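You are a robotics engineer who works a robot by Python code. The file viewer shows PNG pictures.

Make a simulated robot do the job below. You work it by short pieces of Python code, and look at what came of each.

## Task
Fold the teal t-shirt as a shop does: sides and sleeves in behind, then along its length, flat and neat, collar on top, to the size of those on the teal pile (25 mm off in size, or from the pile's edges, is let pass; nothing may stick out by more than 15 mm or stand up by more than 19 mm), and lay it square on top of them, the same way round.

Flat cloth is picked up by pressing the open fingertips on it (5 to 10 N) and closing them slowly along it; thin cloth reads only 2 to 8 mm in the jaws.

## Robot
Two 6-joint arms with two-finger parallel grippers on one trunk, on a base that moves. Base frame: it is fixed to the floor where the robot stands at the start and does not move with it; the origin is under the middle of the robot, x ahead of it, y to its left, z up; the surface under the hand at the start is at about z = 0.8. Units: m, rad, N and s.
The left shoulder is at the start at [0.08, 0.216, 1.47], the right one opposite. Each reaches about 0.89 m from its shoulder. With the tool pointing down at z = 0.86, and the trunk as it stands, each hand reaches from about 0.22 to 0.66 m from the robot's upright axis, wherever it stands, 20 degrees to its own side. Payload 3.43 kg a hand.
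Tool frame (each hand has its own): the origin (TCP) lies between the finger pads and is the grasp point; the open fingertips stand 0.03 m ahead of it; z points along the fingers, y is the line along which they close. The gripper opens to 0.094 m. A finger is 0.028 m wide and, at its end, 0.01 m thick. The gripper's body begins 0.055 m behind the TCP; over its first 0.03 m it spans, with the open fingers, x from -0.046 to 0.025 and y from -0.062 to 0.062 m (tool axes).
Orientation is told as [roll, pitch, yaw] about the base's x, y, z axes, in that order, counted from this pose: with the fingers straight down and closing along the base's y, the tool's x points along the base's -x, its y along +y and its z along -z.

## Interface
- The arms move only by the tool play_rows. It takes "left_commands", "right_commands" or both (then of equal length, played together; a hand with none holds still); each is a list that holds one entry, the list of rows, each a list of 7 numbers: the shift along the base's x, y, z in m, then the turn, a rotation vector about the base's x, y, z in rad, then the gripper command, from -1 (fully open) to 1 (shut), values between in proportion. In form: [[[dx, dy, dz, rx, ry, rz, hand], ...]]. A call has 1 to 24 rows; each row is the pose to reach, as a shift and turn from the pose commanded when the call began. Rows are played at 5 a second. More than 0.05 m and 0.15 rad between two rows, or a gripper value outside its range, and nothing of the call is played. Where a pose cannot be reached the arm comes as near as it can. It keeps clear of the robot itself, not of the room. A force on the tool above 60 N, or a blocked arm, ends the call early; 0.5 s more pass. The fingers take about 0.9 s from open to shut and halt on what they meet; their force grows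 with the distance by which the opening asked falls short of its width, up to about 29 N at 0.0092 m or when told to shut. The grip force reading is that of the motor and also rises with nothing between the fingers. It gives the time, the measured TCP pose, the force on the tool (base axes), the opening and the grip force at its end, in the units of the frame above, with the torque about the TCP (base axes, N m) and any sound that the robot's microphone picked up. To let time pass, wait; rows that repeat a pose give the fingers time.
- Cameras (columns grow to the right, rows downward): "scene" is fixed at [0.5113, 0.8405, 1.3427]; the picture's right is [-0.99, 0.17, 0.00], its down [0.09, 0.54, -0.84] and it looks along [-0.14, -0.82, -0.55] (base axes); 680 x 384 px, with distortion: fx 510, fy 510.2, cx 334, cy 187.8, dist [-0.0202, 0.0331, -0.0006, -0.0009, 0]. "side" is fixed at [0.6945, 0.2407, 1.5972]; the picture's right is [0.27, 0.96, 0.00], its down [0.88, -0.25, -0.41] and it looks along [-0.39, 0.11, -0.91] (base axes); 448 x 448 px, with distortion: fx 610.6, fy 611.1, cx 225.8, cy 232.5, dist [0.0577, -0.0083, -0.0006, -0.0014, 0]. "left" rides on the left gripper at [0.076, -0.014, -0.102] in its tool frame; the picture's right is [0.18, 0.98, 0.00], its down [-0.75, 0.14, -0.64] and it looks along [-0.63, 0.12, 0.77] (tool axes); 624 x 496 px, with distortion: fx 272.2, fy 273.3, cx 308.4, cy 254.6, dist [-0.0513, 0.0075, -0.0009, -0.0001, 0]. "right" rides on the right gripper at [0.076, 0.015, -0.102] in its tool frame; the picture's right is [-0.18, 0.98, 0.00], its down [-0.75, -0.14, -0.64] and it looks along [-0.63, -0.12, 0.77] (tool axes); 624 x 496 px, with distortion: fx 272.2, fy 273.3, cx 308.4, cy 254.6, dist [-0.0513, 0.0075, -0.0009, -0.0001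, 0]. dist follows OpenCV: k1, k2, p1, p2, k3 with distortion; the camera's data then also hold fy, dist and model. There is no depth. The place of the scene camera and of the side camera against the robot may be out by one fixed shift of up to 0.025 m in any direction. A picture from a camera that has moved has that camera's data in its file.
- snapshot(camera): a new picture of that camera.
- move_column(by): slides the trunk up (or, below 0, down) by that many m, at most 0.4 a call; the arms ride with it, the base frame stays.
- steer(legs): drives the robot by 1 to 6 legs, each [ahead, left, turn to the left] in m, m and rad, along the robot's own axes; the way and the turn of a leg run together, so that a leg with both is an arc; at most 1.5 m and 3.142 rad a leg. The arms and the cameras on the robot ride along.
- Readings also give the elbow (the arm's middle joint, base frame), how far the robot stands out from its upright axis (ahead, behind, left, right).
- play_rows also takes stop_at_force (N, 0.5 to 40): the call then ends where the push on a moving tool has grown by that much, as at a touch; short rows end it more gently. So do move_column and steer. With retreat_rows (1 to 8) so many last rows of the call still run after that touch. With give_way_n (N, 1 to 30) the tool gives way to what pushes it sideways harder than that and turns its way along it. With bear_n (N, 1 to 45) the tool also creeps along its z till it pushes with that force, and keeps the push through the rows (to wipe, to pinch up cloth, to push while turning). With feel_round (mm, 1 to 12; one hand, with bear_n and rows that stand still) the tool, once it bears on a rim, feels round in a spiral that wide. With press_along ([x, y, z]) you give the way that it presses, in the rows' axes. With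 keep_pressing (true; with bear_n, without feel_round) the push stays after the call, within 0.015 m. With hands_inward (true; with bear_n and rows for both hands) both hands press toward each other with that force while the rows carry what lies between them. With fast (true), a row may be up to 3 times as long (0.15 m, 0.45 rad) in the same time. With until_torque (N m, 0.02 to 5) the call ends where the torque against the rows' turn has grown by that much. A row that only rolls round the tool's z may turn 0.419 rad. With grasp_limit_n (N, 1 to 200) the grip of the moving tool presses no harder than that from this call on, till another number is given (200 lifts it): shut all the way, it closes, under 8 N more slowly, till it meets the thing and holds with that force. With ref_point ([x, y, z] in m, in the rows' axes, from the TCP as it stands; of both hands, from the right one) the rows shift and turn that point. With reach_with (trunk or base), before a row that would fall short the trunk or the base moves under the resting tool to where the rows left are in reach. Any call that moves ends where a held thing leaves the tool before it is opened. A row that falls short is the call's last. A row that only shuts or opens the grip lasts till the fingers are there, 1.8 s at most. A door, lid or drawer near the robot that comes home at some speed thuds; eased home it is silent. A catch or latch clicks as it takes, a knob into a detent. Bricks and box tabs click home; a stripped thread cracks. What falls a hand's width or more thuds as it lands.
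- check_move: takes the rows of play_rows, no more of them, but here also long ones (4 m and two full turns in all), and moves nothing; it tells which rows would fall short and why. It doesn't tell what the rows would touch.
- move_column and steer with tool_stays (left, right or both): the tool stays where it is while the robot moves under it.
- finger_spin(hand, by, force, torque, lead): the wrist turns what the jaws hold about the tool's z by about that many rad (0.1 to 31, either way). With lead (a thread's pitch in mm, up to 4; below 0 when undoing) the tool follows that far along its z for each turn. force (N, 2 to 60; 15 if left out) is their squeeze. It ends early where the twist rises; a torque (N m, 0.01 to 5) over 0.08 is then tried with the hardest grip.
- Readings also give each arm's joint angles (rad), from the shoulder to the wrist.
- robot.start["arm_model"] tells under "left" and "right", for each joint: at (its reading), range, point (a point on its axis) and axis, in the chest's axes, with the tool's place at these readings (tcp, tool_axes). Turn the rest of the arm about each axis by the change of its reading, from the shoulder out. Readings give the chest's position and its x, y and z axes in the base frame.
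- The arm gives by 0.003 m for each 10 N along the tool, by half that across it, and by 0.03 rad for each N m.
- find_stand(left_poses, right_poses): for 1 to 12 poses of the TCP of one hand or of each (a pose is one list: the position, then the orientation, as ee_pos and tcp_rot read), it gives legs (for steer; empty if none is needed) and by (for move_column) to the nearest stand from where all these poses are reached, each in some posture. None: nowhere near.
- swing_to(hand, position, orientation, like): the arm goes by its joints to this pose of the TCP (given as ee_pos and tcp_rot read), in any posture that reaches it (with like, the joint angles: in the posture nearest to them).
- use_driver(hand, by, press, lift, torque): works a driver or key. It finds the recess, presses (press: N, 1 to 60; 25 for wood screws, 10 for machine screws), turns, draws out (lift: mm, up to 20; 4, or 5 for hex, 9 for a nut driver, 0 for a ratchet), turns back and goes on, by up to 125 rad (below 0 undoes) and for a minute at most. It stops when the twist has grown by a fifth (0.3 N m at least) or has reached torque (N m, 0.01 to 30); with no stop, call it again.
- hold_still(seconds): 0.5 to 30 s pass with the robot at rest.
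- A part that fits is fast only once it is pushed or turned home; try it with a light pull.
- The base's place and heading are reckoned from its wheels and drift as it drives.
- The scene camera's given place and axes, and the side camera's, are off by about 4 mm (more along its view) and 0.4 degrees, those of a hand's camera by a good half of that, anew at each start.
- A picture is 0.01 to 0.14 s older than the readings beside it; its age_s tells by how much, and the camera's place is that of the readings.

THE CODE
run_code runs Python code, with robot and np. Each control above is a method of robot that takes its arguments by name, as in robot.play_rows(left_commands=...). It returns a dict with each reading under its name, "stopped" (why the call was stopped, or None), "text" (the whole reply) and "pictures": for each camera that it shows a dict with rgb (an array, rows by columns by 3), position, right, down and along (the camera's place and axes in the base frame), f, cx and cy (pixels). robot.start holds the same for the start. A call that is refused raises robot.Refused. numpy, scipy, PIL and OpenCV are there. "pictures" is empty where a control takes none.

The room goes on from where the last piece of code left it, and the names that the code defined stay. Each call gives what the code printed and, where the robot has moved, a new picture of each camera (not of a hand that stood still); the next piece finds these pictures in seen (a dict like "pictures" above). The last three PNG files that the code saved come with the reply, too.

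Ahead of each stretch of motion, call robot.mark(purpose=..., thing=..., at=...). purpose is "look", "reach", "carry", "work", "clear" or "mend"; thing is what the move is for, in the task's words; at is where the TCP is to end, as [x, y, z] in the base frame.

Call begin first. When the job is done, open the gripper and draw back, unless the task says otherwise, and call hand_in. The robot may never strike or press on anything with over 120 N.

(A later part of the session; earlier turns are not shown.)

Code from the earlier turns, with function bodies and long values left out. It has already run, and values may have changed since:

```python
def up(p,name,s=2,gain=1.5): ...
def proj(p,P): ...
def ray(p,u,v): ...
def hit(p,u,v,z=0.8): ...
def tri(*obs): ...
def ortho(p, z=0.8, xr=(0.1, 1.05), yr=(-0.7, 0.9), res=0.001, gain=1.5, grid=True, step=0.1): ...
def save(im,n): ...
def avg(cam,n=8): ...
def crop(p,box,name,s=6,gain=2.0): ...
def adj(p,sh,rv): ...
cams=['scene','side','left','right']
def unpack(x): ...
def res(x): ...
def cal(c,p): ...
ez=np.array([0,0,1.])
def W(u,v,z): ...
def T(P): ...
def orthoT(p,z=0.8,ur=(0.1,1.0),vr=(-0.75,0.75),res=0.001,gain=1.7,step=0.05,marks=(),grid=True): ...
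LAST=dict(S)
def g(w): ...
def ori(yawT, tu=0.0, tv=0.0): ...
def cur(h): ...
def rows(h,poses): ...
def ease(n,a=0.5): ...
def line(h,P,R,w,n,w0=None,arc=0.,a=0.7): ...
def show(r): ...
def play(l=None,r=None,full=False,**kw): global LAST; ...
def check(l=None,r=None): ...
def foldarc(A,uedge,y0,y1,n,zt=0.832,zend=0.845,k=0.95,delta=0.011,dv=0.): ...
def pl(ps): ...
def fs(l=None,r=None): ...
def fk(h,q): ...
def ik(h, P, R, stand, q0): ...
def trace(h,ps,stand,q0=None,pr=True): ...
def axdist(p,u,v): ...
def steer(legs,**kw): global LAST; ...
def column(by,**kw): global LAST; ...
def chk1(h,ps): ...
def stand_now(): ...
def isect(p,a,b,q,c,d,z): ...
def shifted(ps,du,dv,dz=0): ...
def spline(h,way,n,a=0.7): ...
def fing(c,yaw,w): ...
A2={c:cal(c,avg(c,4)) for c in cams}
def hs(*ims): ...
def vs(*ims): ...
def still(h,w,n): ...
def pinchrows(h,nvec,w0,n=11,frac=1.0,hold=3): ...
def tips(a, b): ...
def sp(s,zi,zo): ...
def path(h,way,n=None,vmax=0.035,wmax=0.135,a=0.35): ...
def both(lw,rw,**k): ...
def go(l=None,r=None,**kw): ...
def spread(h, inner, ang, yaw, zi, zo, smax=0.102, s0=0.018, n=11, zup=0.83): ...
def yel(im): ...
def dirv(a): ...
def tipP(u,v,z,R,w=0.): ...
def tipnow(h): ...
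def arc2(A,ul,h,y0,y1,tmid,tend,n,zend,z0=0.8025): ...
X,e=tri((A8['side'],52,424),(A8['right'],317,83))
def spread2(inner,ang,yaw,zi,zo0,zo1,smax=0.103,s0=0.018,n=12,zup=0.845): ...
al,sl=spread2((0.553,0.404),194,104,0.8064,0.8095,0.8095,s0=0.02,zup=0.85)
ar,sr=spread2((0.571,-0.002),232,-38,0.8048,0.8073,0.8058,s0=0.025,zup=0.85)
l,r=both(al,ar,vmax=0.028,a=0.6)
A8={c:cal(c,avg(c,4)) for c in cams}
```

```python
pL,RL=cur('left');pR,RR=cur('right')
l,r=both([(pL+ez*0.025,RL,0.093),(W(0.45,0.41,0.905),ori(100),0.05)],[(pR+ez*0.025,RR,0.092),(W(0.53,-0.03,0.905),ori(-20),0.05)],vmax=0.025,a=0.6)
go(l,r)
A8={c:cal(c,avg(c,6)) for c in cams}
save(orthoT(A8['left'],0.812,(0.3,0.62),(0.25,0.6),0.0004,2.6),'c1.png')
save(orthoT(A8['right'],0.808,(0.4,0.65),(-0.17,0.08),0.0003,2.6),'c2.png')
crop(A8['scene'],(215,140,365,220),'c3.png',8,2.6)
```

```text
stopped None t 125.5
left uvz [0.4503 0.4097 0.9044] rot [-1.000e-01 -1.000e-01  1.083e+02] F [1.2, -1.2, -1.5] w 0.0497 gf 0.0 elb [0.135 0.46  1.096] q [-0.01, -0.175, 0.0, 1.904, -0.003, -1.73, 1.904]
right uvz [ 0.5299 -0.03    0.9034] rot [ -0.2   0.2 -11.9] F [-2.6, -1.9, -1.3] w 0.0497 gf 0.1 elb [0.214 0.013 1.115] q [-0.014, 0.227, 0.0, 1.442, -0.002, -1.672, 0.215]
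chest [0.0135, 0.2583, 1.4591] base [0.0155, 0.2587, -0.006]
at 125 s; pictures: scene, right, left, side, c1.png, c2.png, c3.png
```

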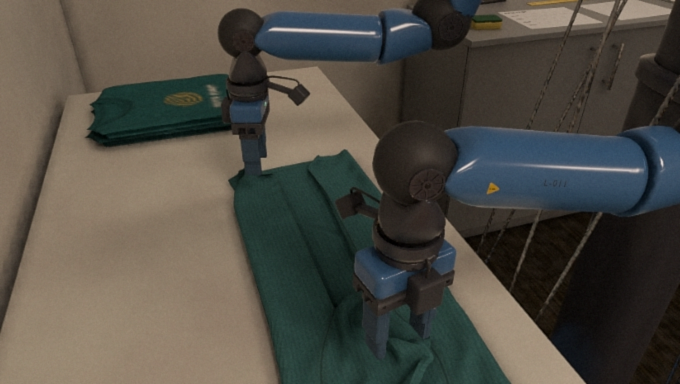

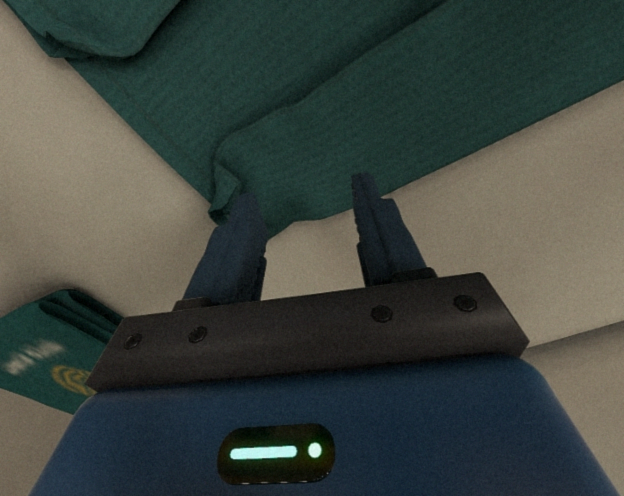

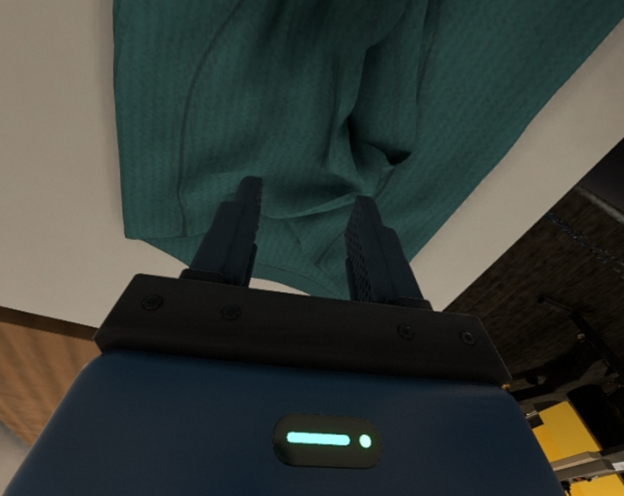

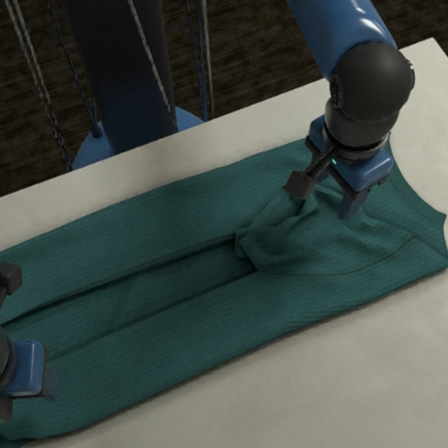

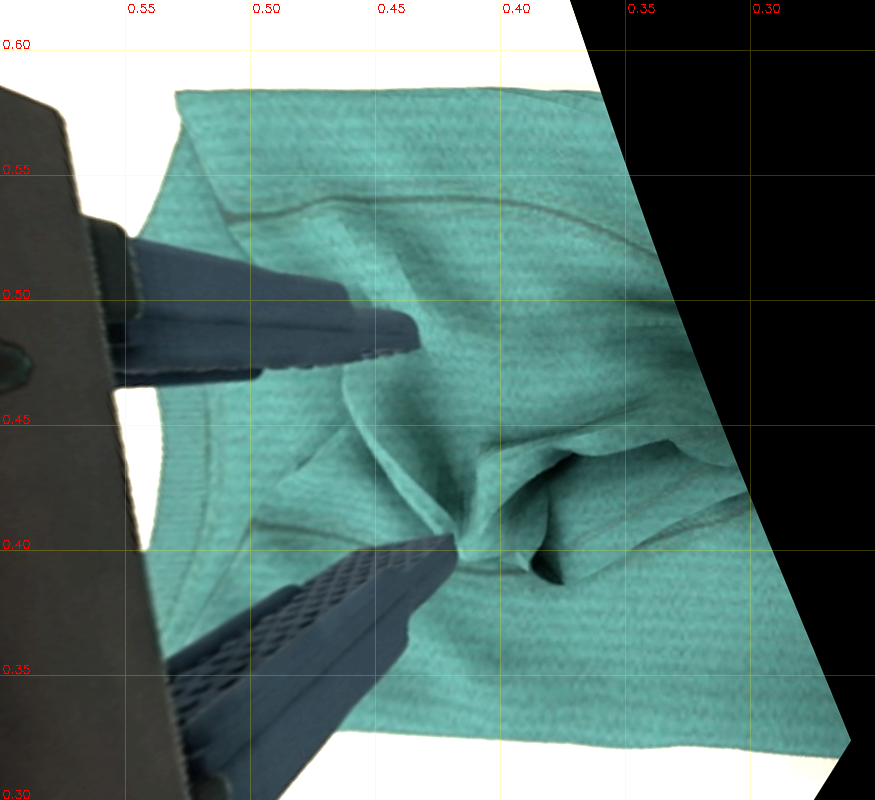

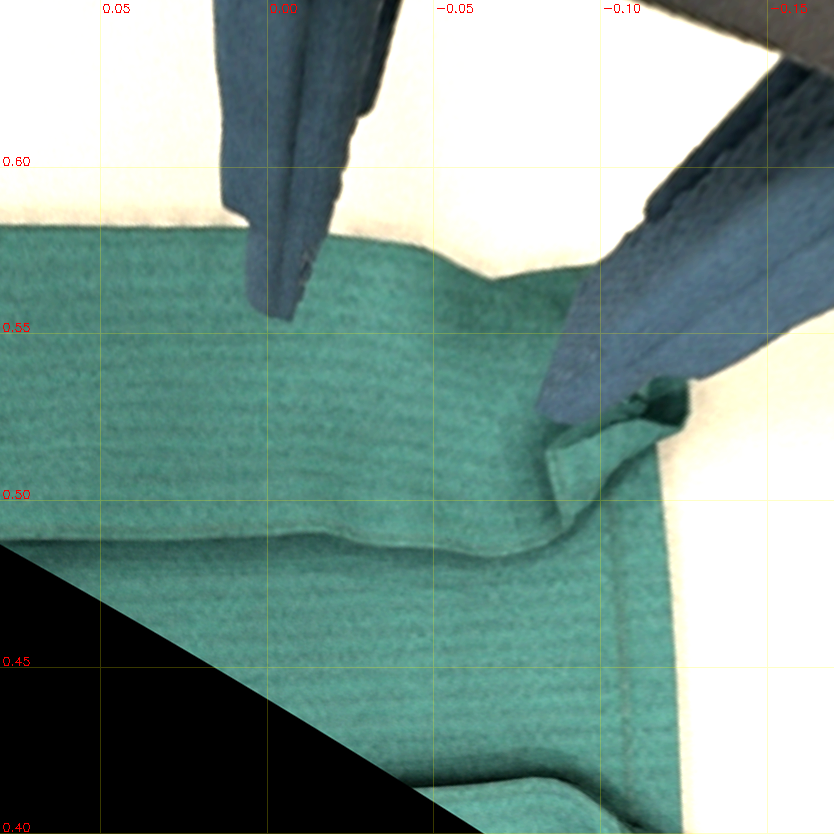

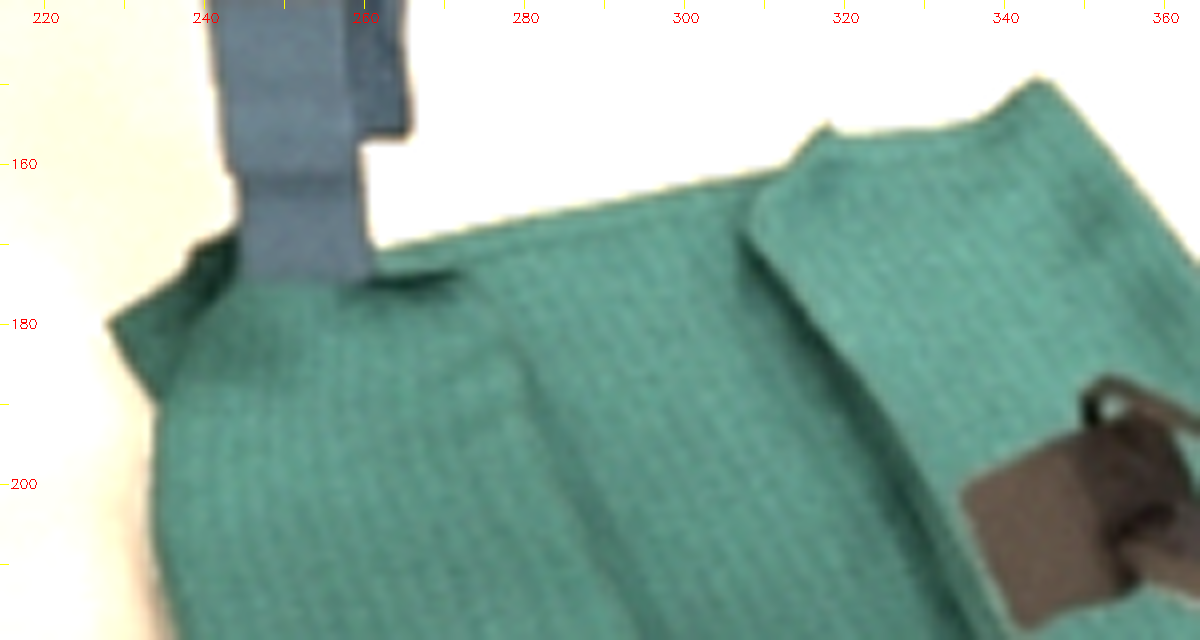

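```python
al,sl=spread2((0.478,0.396),186,96,0.8064,0.8088,0.8078,s0=0.02,zup=0.845)
ar,sr=spread2((0.530,-0.056),238,-32,0.8046,0.8066,0.8056,s0=0.02,smax=0.09,zup=0.845)
l,r=both(al,ar,vmax=0.022,a=0.6)
if go(l,r) and go(sl,sr):
    pL,RL=cur('left');pR,RR=cur('right')
    l,r=both([(pL+ez*0.025,RL,0.093),(W(0.40,0.44,0.915),ori(92),0.06)],[(pR+ez*0.025,RR,0.08),(W(0.50,-0.02,0.915),ori(-15),0.06)],vmax=0.025,a=0.6)
    go(l,r)
A8={c:cal(c,avg(c,6)) for c in cams}
save(orthoT(A8['left'],0.812,(0.3,0.62),(0.25,0.6),0.0004,2.6),'c1.png')
save(orthoT(A8['right'],0.808,(0.3,0.65),(-0.17,0.08),0.0004,2.6),'c2.png')
save(orthoT(A8['side'],0.81,(0.28,0.65),(-0.12,0.62),0.0005,2.2),'c3.png')
```

```text
stopped None t 127.2
left uvz [0.4716 0.3954 0.8384] rot [  6.8  -0.2 104.3] F [0.4, -0.7, 3.5] w 0.0096 gf 0.2 elb [0.186 0.451 1.096] q [-0.023, -0.033, 0.0, 1.55, 0.03, -1.632, 1.848]
right uvz [ 0.5261 -0.0622  0.8368] rot [ -5.7  -0.2 -23.8] F [-1.0, -2.1, 1.1] w 0.0101 gf 0.1 elb [0.232 0.006 1.122] q [0.017, 0.281, 0.0, 1.15, -0.093, -1.468, 0.403]
chest [0.0127, 0.2582, 1.4593] base [0.0155, 0.2587, -0.006]
stopped None t 130.1
left uvz [0.4274 0.3911 0.8376] rot [  0.5   0.2 104. ] F [1.7, 0.7, 2.1] w 0.0924 gf 0.1 elb [0.123 0.464 1.097] q [-0.084, -0.209, 0.0, 1.726, 0.005, -1.524, 1.904]
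right uvz [ 0.5068 -0.0933  0.8353] rot [ -0.1   0.  -23.7] F [-0.6, 0.0, 1.5] w 0.0802 gf 0.5 elb [ 0.208 -0.005  1.114] q [0.141, 0.223, 0.0, 1.23, -0.002, -1.454, 0.269]
chest [0.0132, 0.2585, 1.4591] base [0.0155, 0.2587, -0.006]
stopped None t 132.0
left uvz [0.3998 0.4402 0.9139] rot [  0.3   0.2 100.3] F [-0.4, -1.6, -0.9] w 0.06 gf 0.0 elb [0.082 0.46  1.104] q [0.087, -0.321, 0.0, 2.056, 0.003, -1.74, 1.669]
right uvz [ 0.4987 -0.0206  0.9138] rot [-0.3  0.2 -6.7] F [-3.4, -1.6, -1.0] w 0.06 gf 0.1 elb [0.182 0.018 1.105] q [-0.028, 0.136, 0.0, 1.593, -0.005, -1.733, 0.14]
chest [0.0136, 0.2583, 1.4591] base [0.0155, 0.2587, -0.006]
at 132 s; pictures: scene, right, left, side, c1.png, c2.png, c3.png
```

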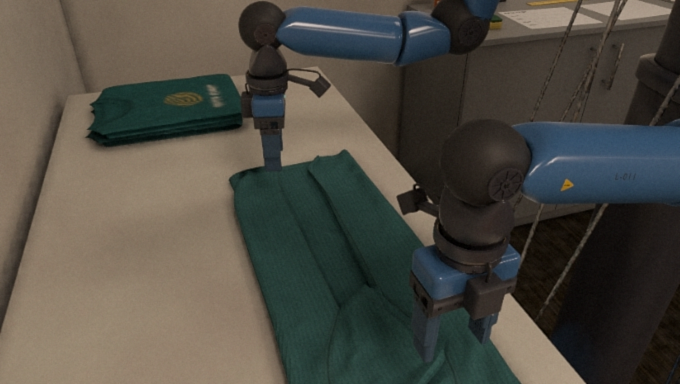

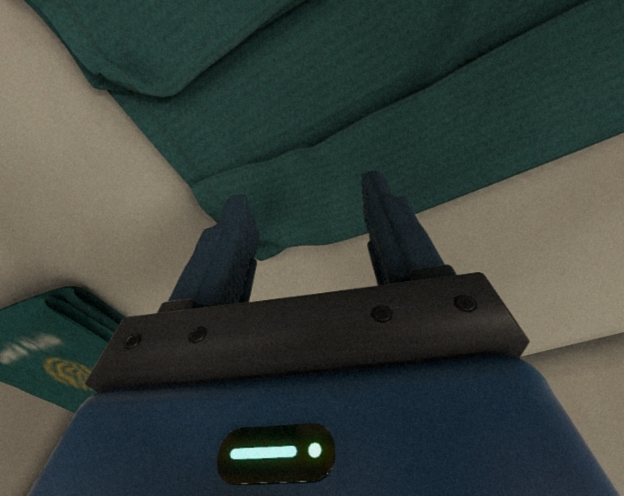

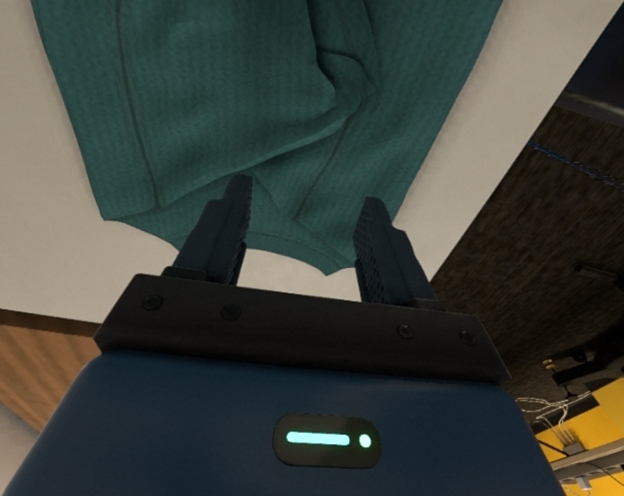

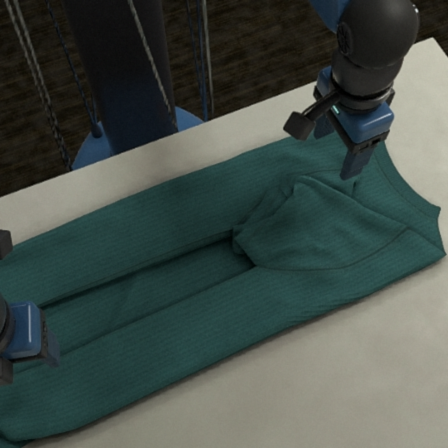

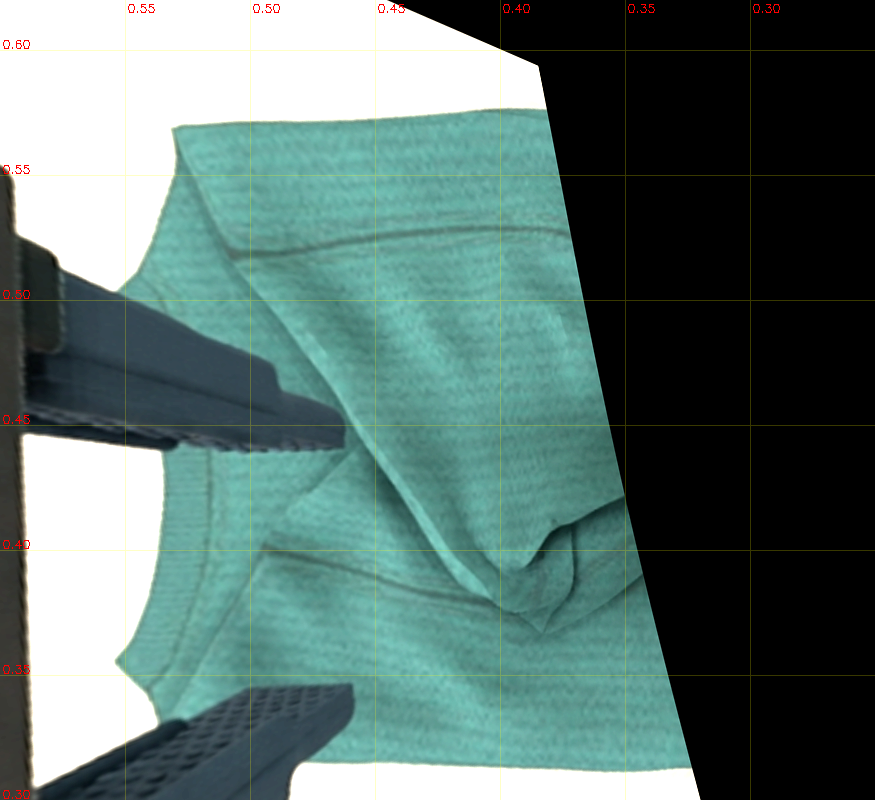

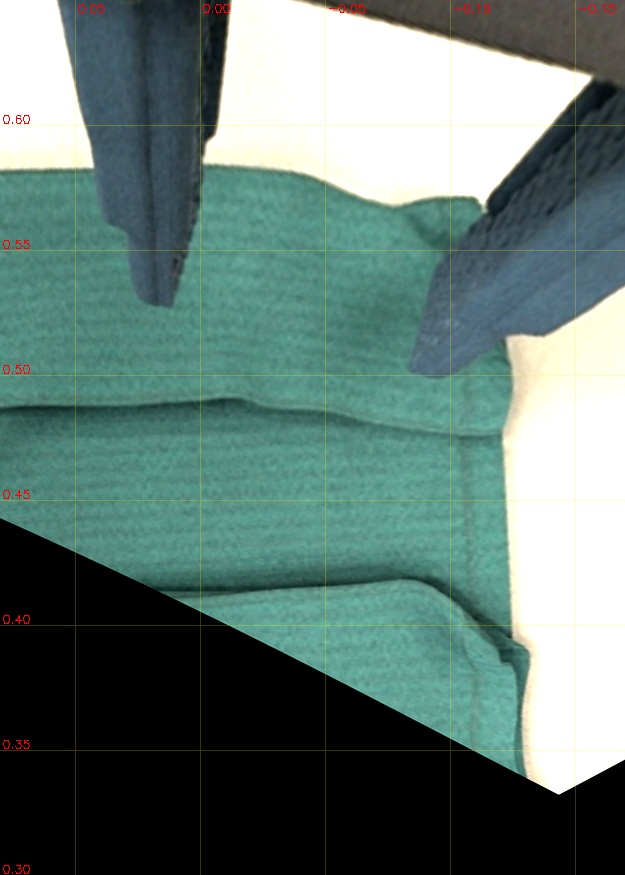

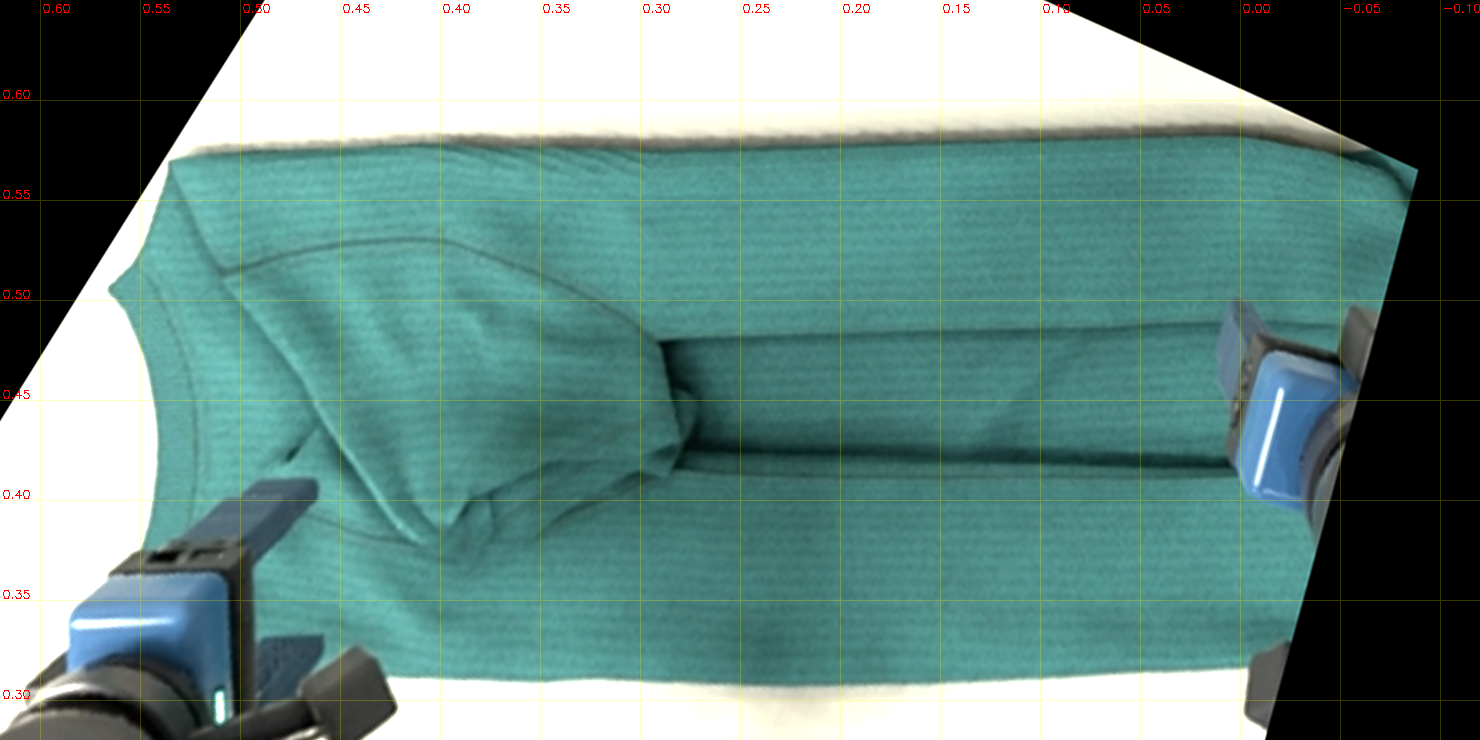

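```python
print('chest',T(LAST['chest position']))
for z in (0.25,0.3,0.35): print(z,[np.round(T(hit(A2['left'],u,v,z))[:2],2).tolist() for u,v in [(410,0),(395,40),(370,68),(345,80),(323,10),(262,48)]])
for z in (0.03,0.4,0.75): print('bar',z,[np.round(T(hit(A2['left'],u,v,z))[:2],2).tolist() for u,v in [(518,305),(560,365),(600,420),(365,125),(410,200)]])
crop(A2['left'],(330,0,624,496),'c1.png',2,4.0)
crop(A2['right'],(0,0,200,400),'c2.png',2,5.0)
crop(A8['left'],(420,60,624,496),'c3.png',2,4.0)
```

```text
chest [0.05016916 0.25374575 1.4591    ]
0.25 [[0.03, 0.5], [0.09, 0.53], [0.16, 0.53], [0.21, 0.51], [0.15, 0.38], [0.29, 0.33]]
0.3 [[0.04, 0.49], [0.1, 0.52], [0.16, 0.52], [0.21, 0.5], [0.16, 0.38], [0.28, 0.33]]
0.35 [[0.05, 0.49], [0.1, 0.51], [0.16, 0.51], [0.21, 0.49], [0.16, 0.38], [0.28, 0.33]]
bar 0.03 [[0.3, 2.05], [0.36, 3.08], [0.47, 4.94], [0.26, 0.69], [0.33, 1.03]]
bar 0.4 [[0.26, 1.4], [0.3, 2.02], [0.36, 3.16], [0.24, 0.57], [0.28, 0.78]]
bar 0.75 [[0.22, 0.78], [0.24, 1.03], [0.27, 1.48], [0.22, 0.45], [0.23, 0.54]]
at 132 s; pictures: c1.png, c2.png, c3.png
```

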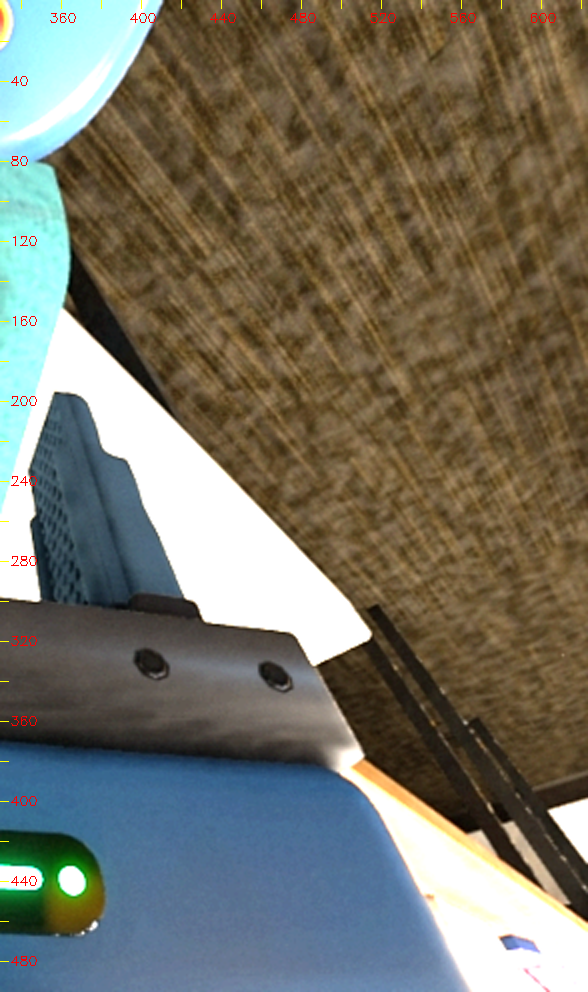

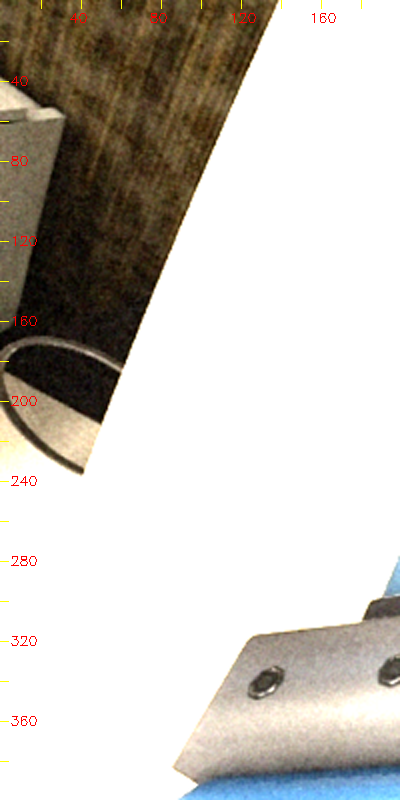

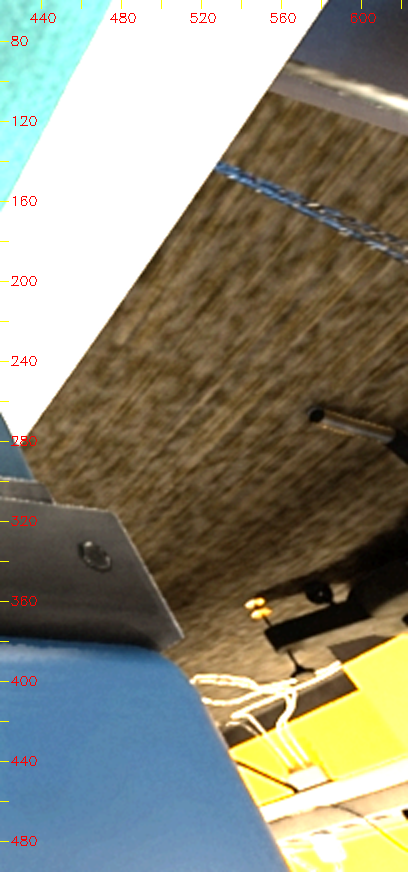

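```python
OP=0.054
HN=np.array([0.347,-0.130]);HF=np.array([0.543,-0.116]);nH=dirv(93)
No=HN+(0.013+OP/2)*nH;Fo=HF+(0.013+OP/2)*nH;Ns=No+(OP/2-0.004)*nH;Fs=Fo+(OP/2-0.004)*nH
print(No,Fo,Ns,Fs)
sn=stand_now()
def test(l,r,u0,v0,dz=0):
    t=robot.check_move(left_commands=rows('left',shifted(l,u0-sn[0],v0-sn[1],dz)),right_commands=rows('right',shifted(r,u0-sn[0],v0-sn[1],dz)))['text'];print(u0,v0,t[:420])
l1=[tipP(0.55,0.1,0.9,ori(40)),tipP(*Fo,0.84,ori(3)),tipP(*Fo,0.805,ori(3)),tipP(*Fs,0.805,ori(3)),tipP(Fs[0],Fs[1]+0.04,0.91,ori(3,5)),tipP(Fs[0],Fs[1]+0.145,1.02,ori(3,10,-10))]
r1=[tipP(0.35,-0.1,0.9,ori(0)),tipP(*No,0.84,ori(3)),tipP(*No,0.805,ori(3)),tipP(*Ns,0.805,ori(3)),tipP(Ns[0],Ns[1]+0.04,0.91,ori(3,8)),tipP(Ns[0],Ns[1]+0.145,1.02,ori(3,15))]
for v0 in (0.10,0.12,0.14): test(l1,r1,0.05,v0)
l3=[tipP(0.55,0.36,0.9,ori(40)),tipP(Fs[0],0.36,1.02,ori(3,10,-10)),tipP(Fs[0],0.43,0.93,ori(0,5,-25)),tipP(Fs[0],0.47,0.83,ori(-3,0,-35))]
r3=[tipP(0.35,0.2,0.9,ori(0)),tipP(Ns[0],0.35,1.02,ori(3,15)),tipP(Ns[0],0.43,0.93,ori(0,8)),tipP(Ns[0],0.48,0.83,ori(-3,0))]
for v0 in (0.36,0.38): test(l3,r3,0.05,v0)
```

```text
[ 0.34490656 -0.09005482] [ 0.54090656 -0.07605482] [ 0.34370283 -0.06708634] [ 0.53970283 -0.05308634]
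0.05 0.1 every row is in reach
0.05 0.12 left hand would fall short: row 3 (row 3: the arm is stretched; short by 0.011 m and 0.0 rad; another posture of the arm reaches the last pose; with reach_with the robot looks for a place from which the rows are in reach)
0.05 0.14 left hand would fall short: row 3, 4 (row 3: the arm is stretched; short by 0.031 m and 0.0 rad; another posture of the arm reaches the last pose; with reach_with the robot looks for a place from which the rows are in reach)
0.05 0.36 right hand would fall short: row 3, 4 (row 3: the arm would meet the robot's body; short by 0.069 m and 0.087 rad; no clear posture reaches the last pose from here; it does with the base 0.0 m ahead and 0.1 to the left; it does with the tool turned by [0.524, 0.052, 0.0] rad about the base axes; with reach_with the robot looks for a place from which the rows are in reach)
0.05 0.38 right hand would fall short: row 3, 4 (row 3: the arm would meet the robot's body; short by 0.014 m and 0.017 rad; no clear posture reaches the last pose from here; it does with the base 0.0 m ahead and 0.1 to the left; it does with the tool turned by [0.262, 0.017, 0.0] rad about the base axes; with reach_with the robot looks for a place from which the rows are in reach)
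at 132 s; pictures: scene, side
```

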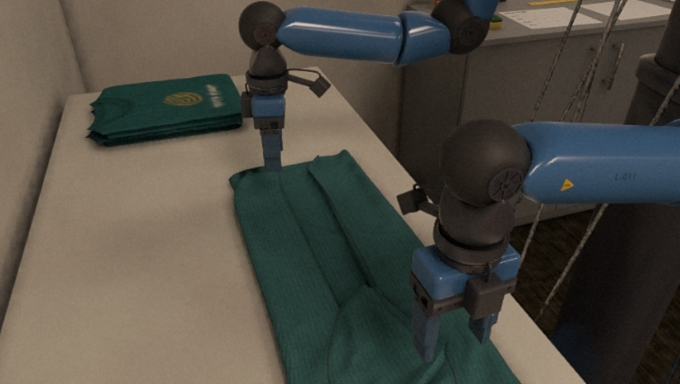

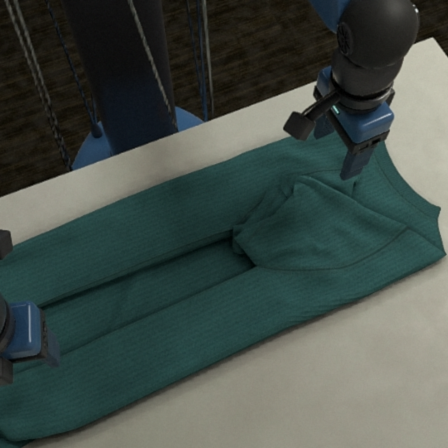

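```python
def mk3(ltv,rtv,rtu=0,ltu=0):
    l3=[tipP(0.55,0.5,0.9,ori(40)),tipP(Fs[0],0.36,1.02,ori(3,10,-12)),tipP(Fs[0],0.43,0.93,ori(0,5+ltu/2,ltv*0.8)),tipP(Fs[0],0.47,0.83,ori(-3,ltu,ltv))]
    r3=[tipP(0.35,0.2,0.9,ori(0)),tipP(Ns[0],0.35,1.02,ori(3,15)),tipP(Ns[0],0.43,0.93,ori(0,8+rtu/2,rtv*0.7)),tipP(Ns[0],0.48,0.83,ori(-3,rtu,rtv))]
    return l3,r3
for u0,v0,ltv,rtv in [(0.0,0.38,-35,0),(0.0,0.38,-20,0),(0.0,0.38,-10,10),(0.02,0.39,-25,0),(0.05,0.39,-45,0),(0.05,0.39,-25,12),(0.05,0.39,0,25),(-0.02,0.39,0,0)]:
    print(ltv,rtv,end=' | ');test(*mk3(ltv,rtv),u0,v0)
```

```text
-35 0 | 0.0 0.38 every row is in reach
-20 0 | 0.0 0.38 every row is in reach
-10 10 | 0.0 0.38 every row is in reach
-25 0 | 0.02 0.39 right hand would fall short: row 4 (row 4: the arm would meet the robot's body; short by 0.014 m and 0.017 rad; no clear posture reaches the last pose from here; it does with the base 0.0 m ahead and 0.1 to the left; it does with the tool turned by [0.262, 0.017, 0.0] rad about the base axes; with reach_with the robot looks for a place from which the rows are in reach)
-45 0 | 0.05 0.39 right hand would fall short: row 4 (row 4: the arm would meet the robot's body; short by 0.075 m and 0.105 rad; no clear posture reaches the last pose from here; it does with the base 0.0 m ahead and 0.1 to the left; it does with the tool turned by [0.175, 0.192, 0.0] rad about the base axes; with reach_with the robot looks for a place from which the rows are in reach)
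-25 12 | 0.05 0.39 every row is in reach
0 25 | 0.05 0.39 every row is in reach
0 0 | -0.02 0.39 right hand would fall short: row 3, 4 (row 3: the arm would meet the other arm; short by 0.016 m and 0.017 rad; the last pose is in reach with the trunk moved by -0.1 m; with reach_with the robot looks for a place from which the rows are in reach)
at 132 s; pictures: scene, side
```

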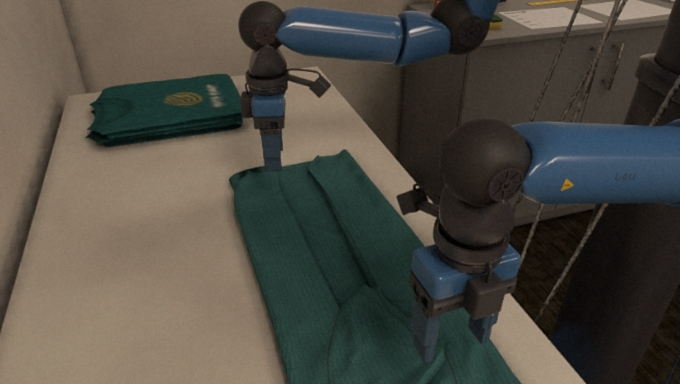

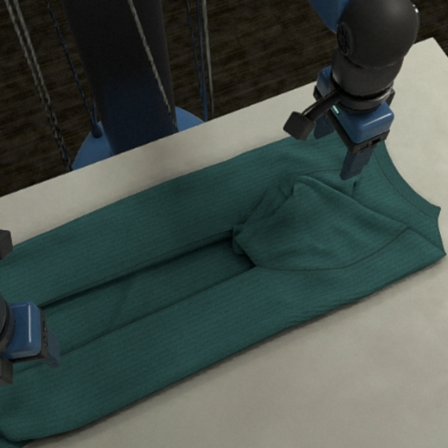

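```python
l1=[tipP(0.55,0.1,0.9,ori(40)),tipP(*Fo,0.84,ori(3)),tipP(*Fo,0.805,ori(3)),tipP(*Fs,0.805,ori(3)),tipP(Fs[0],Fs[1]+0.035,0.91,ori(3,5,-4)),tipP(Fs[0],Fs[1]+0.125,1.005,ori(3,12,-15))]
r1=[tipP(0.35,-0.1,0.9,ori(0)),tipP(*No,0.84,ori(3)),tipP(*No,0.805,ori(3)),tipP(*Ns,0.805,ori(3)),tipP(Ns[0],Ns[1]+0.035,0.91,ori(3,8)),tipP(Ns[0],Ns[1]+0.125,1.005,ori(3,18))]
for v0 in (0.08,0.10): test(l1,r1,0.0,v0,-0.06)
for ltv in (-20,-30):
    l3=[tipP(0.55,0.5,0.9,ori(40)),tipP(Fs[0],0.36,1.005,ori(3,12,-15)),tipP(Fs[0],0.43,0.93,ori(0,6,ltv*0.9)),tipP(Fs[0],0.47,0.83,ori(-3,0,ltv))]
    r3=[tipP(0.35,0.2,0.9,ori(0)),tipP(Ns[0],0.35,1.005,ori(3,18)),tipP(Ns[0],0.43,0.93,ori(0,10)),tipP(Ns[0],0.48,0.83,ori(-3,0,0))]
    test(l3,r3,0.0,0.385,-0.06)
```

```text
0.0 0.08 right hand would fall short: row 6 (row 6: joint 5 at its end (1 is at the shoulder); short by 0.042 m and 0.052 rad; no clear posture reaches the last pose from here; it does with the base -0.1 m ahead and 0.0 to the left; it does with the tool turned by [0.244, 0.052, 0.087] rad about the base axes; with reach_with the robot looks for a place from which the rows are in reach)
0.0 0.1 right hand would fall short: row 6 (row 6: joint 5 at its end (1 is at the shoulder); short by 0.034 m and 0.035 rad; no clear posture reaches the last pose from here; it does with the base -0.1 m ahead and 0.0 to the left; it does with the tool turned by [0.244, 0.052, 0.087] rad about the base axes; with reach_with the robot looks for a place from which the rows are in reach)
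0.0 0.385 right hand would fall short: row 2, 3 (row 2: joint 5 at its end (1 is at the shoulder); short by 0.099 m and 0.157 rad; the last pose is in reach with the trunk moved by -0.05 m; with reach_with the robot looks for a place from which the rows are in reach)
0.0 0.385 right hand would fall short: row 2, 3 (row 2: joint 5 at its end (1 is at the shoulder); short by 0.099 m and 0.157 rad; the last pose is in reach with the trunk moved by -0.05 m; with reach_with the robot looks for a place from which the rows are in reach)
at 132 s; pictures: scene, side
```

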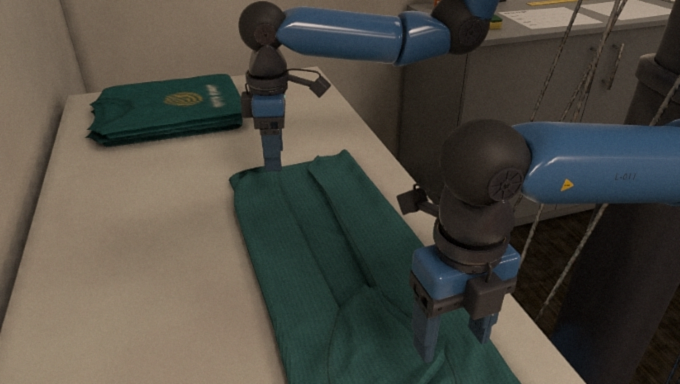

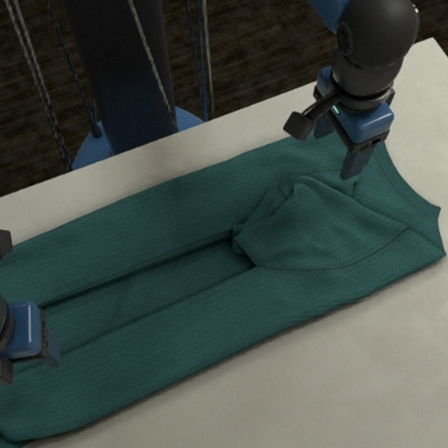

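```python
l1=[tipP(0.55,0.1,0.9,ori(40)),tipP(*Fo,0.84,ori(3)),tipP(*Fo,0.805,ori(3)),tipP(*Fs,0.805,ori(3)),tipP(Fs[0],Fs[1]+0.035,0.91,ori(3,3,-8)),tipP(Fs[0],Fs[1]+0.115,0.995,ori(3,8,-20))]
r1=[tipP(0.35,-0.1,0.9,ori(0)),tipP(*No,0.84,ori(3)),tipP(*No,0.805,ori(3)),tipP(*Ns,0.805,ori(3)),tipP(Ns[0],Ns[1]+0.035,0.91,ori(3,6,3)),tipP(Ns[0],Ns[1]+0.115,0.995,ori(3,12,8))]
for v0 in (0.035,0.05): test(l1,r1,0.0,v0)
for ltv,rtv in ((-30,10),(-30,5),(-35,0)):
    l3=[tipP(0.55,0.5,0.9,ori(40)),tipP(Fs[0],0.375,0.995,ori(3,8,-20)),tipP(Fs[0],0.44,0.92,ori(0,4,ltv*0.95)),tipP(Fs[0],0.47,0.83,ori(-3,0,ltv))]
    r3=[tipP(0.35,0.2,0.9,ori(0)),tipP(Ns[0],0.365,0.995,ori(3,12,8)),tipP(Ns[0],0.44,0.92,ori(0,6,rtv)),tipP(Ns[0],0.48,0.83,ori(-3,0,rtv))]
    test(l3,r3,0.0,0.355)
```

```text
0.0 0.035 every row is in reach
0.0 0.05 every row is in reach
0.0 0.355 every row is in reach
0.0 0.355 every row is in reach
0.0 0.355 right hand would fall short: row 3, 4 (row 3: the arm would meet the robot's body; short by 0.003 m and 0.0 rad; no clear posture reaches the last pose from here; it does with the base 0.0 m ahead and 0.1 to the left; it does with the tool turned by [0.524, 0.052, 0.0] rad about the base axes; with reach_with the robot looks for a place from which the rows are in reach)
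at 132 s; pictures: scene, side
```

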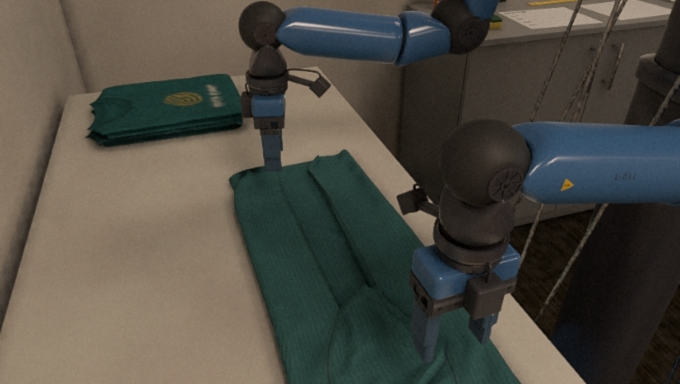

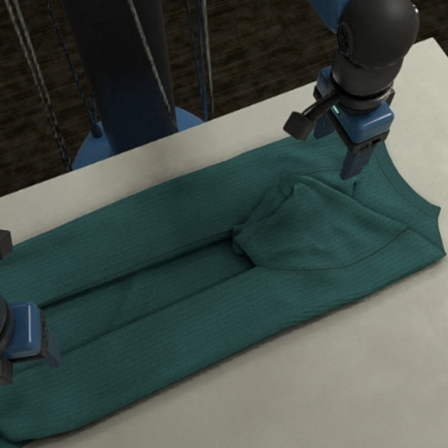

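```python
def steerT(u0,v0,**kw):
    s=stand_now();a=np.radians(s[2]);du,dv=u0-s[0],v0-s[1]
    return steer([[float(du*np.cos(a)+dv*np.sin(a)),float(-du*np.sin(a)+dv*np.cos(a)),0.0]],**kw)
robot.mark(purpose='reach',thing='hem of the teal t-shirt',at=W(*Fo,0.835).tolist())
steerT(0.0,0.045)
l,r=both([(W(0.46,0.12,0.92),ori(55),OP),(W(*Fo,0.89),ori(3),OP)],[(W(0.36,-0.2,0.91),ori(-5),OP),(W(*No,0.89),ori(3),OP)])
go(l,r)
A9={c:cal(c,avg(c,4)) for c in cams}
i1=orthoT(A9['left'],0.805,(0.42,0.67),(-0.22,0.05),0.0004,2.4,marks=fing(Fo,3,OP))
i2=orthoT(A9['right'],0.805,(0.23,0.48),(-0.22,0.05),0.0004,2.4,marks=fing(No,3,OP))
save(hs(i1,i2),'c1.png')
save(orthoT(A9['side'],0.806,(0.25,0.65),(-0.12,0.65),0.0006,2.2),'c3.png')
```

```text
stopped None t 134.4
left uvz [0.3494 0.2319 0.9135] rot [  0.2  -0.3 100. ] F [-0.6, -0.3, -0.5] w 0.06 gf 0.0 elb [0.031 0.254 1.104] q [0.079, -0.323, 0.0, 2.056, -0.003, -1.737, 1.672]
right uvz [ 0.4487 -0.2286  0.9133] rot [-0.2  0.2 -6.8] F [0.0, -0.3, -0.9] w 0.06 gf 0.0 elb [ 0.133 -0.189  1.105] q [-0.026, 0.136, 0.0, 1.592, -0.003, -1.733, 0.14]
chest [-0.0066, 0.0456, 1.4591] base [-0.0069, 0.0481, -0.011]
stopped None t 137.7
left uvz [ 0.5408 -0.0757  0.8894] rot [ 0.2  0.  10.9] F [0.7, 0.8, 1.1] w 0.054 gf 0.1 elb [0.294 0.11  1.176] q [-0.499, 0.578, 0.0, 0.852, -0.002, -1.431, 0.695]
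right uvz [ 0.3456 -0.0894  0.8897] rot [-0.2  0.1 11.1] F [0.1, -1.0, -0.6] w 0.054 gf 0.1 elb [ 0.039 -0.18   1.095] q [-0.44, -0.124, 0.0, 1.812, -0.003, -1.689, 0.239]
chest [-0.006, 0.0465, 1.4591] base [-0.0068, 0.0484, -0.011]
at 138 s; pictures: scene, right, left, side, c1.png, c3.png
```

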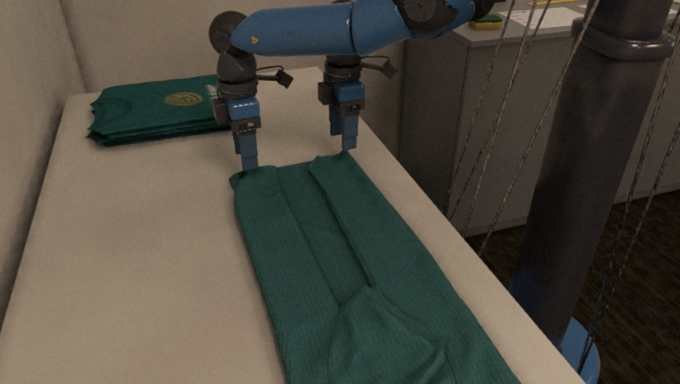

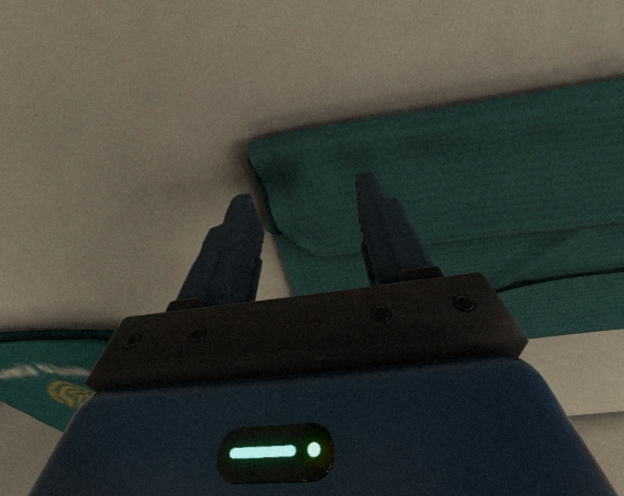

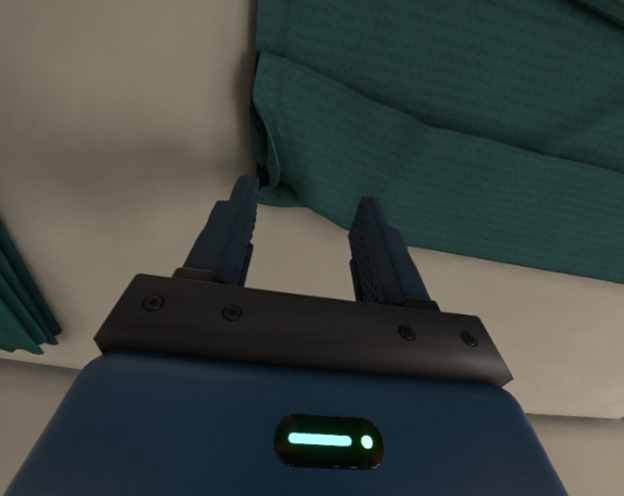

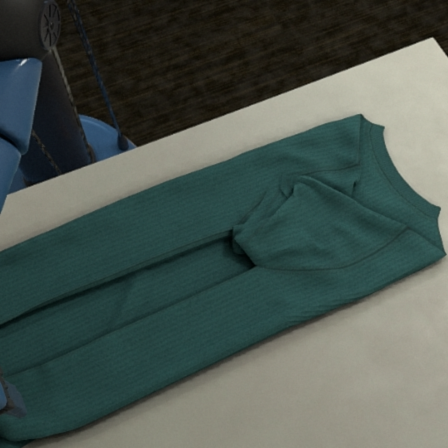

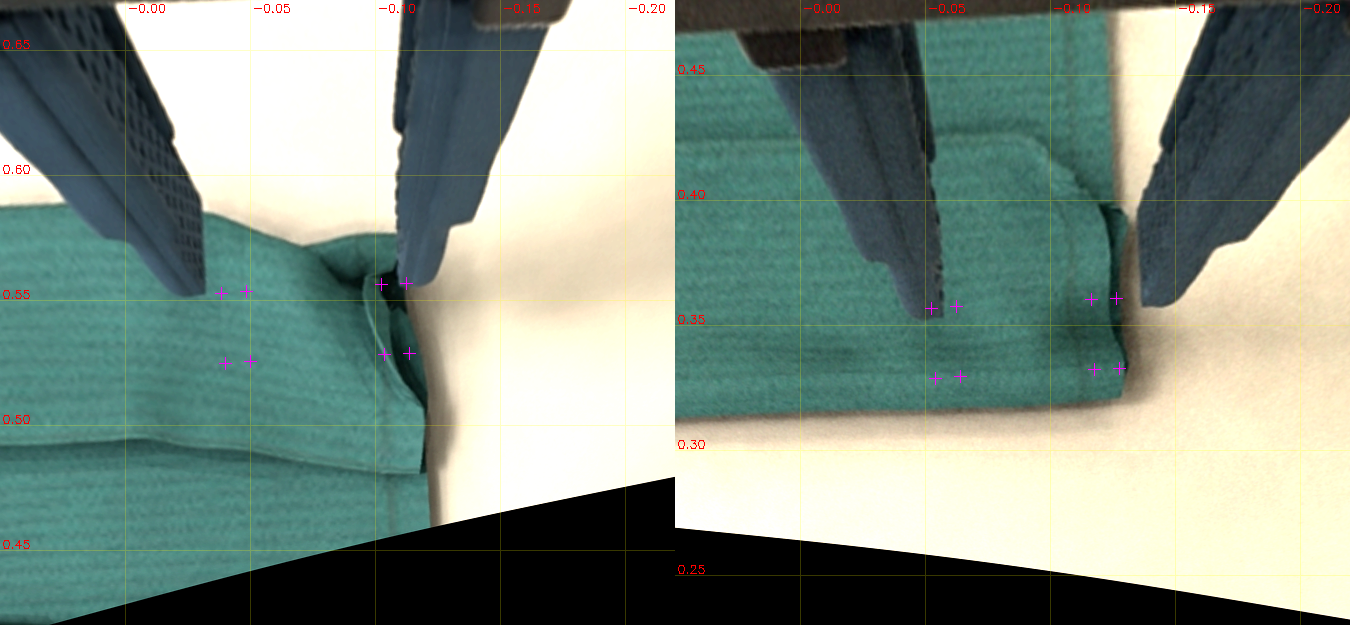

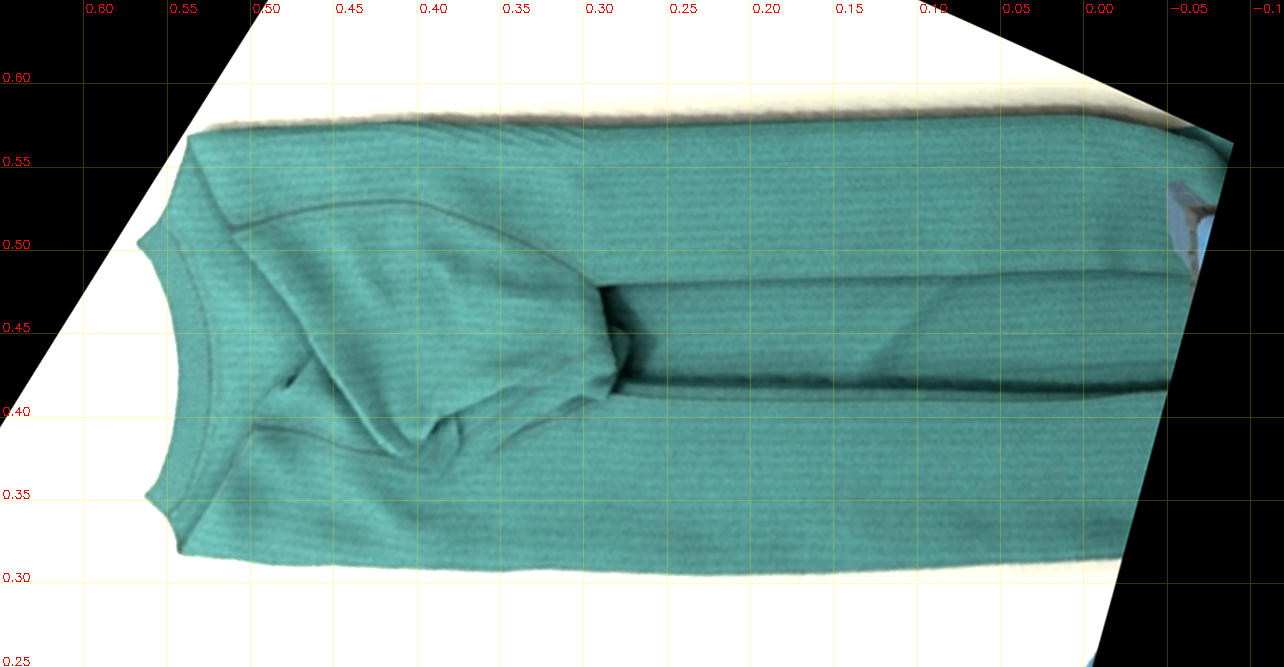

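```python
Fo=Fo+[-0.004,0.009];No=No+[0.004,0.004]
l,r=both([(W(*Fo,0.855),ori(3),OP),(W(*Fo,0.839),ori(3),OP)],[(W(*No,0.855),ori(3),OP),(W(*No,0.839),ori(3),OP)],vmax=0.016,a=0.6)
if go(l,r):
    play(still('left',OP,5),still('right',OP,5),bear_n=7)
    play(pinchrows('left',nH,OP,n=14,frac=0.9),pinchrows('right',nH,OP,n=14,frac=0.9),bear_n=7)
A9={c:cal(c,avg(c,4)) for c in cams}
crop(A9['left'],(180,20,460,280),'c1.png',3,3.0);crop(A9['right'],(170,40,450,300),'c2.png',3,3.0)
crop(A9['scene'],(215,130,375,220),'c3.png',7,2.6)
```

```text
stopped None t 139.2
left uvz [ 0.537  -0.0664  0.8401] rot [-0.4  0.2 11.3] F [0.9, 0.1, 3.3] w 0.054 gf 0.1 elb [0.307 0.104 1.189] q [-0.485, 0.632, 0.0, 0.59, 0.007, -1.22, 0.688]
right uvz [ 0.3485 -0.0859  0.8397] rot [ 0.3  0.1 11.1] F [0.4, -0.6, -0.9] w 0.054 gf 0.2 elb [ 0.046 -0.177  1.095] q [-0.442, -0.103, 0.0, 1.634, 0.005, -1.529, 0.241]
chest [-0.0069, 0.047, 1.4592] base [-0.0068, 0.0484, -0.011]
stopped None t 140.3
left uvz [ 0.537  -0.0666  0.8378] rot [-0.4  0.1 11.4] F [-0.1, 1.0, 5.9] w 0.054 gf 0.1 elb [0.31  0.102 1.192] q [-0.485, 0.644, 0.0, 0.559, 0.009, -1.199, 0.688]
right uvz [ 0.3484 -0.0859  0.8351] rot [ 0.2  0.  11.1] F [-0.1, -0.6, 7.1] w 0.054 gf 0.1 elb [ 0.047 -0.178  1.095] q [-0.442, -0.099, 0.0, 1.614, 0.003, -1.513, 0.241]
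chest [-0.0077, 0.0471, 1.4592] base [-0.0069, 0.0484, -0.011]
stopped None t 144.5
left uvz [ 0.5356 -0.0449  0.8373] rot [-0.6 -0.1 11.4] F [1.1, -1.3, 9.0] w 0.0084 gf 27.6 elb [0.294 0.122 1.171] q [-0.452, 0.557, 0.0, 0.716, 0.007, -1.264, 0.656]
right uvz [ 0.3474 -0.0636  0.8348] rot [ 0.  -0.1 11.2] F [2.9, -1.9, 7.0] w 0.0077 gf 24.2 elb [ 0.054 -0.175  1.095] q [-0.511, -0.084, 0.0, 1.595, 0.0, -1.511, 0.309]
chest [-0.008, 0.0466, 1.4592] base [-0.0068, 0.0484, -0.011]
at 145 s; pictures: scene, right, left, side, c1.png, c2.png, c3.png
```

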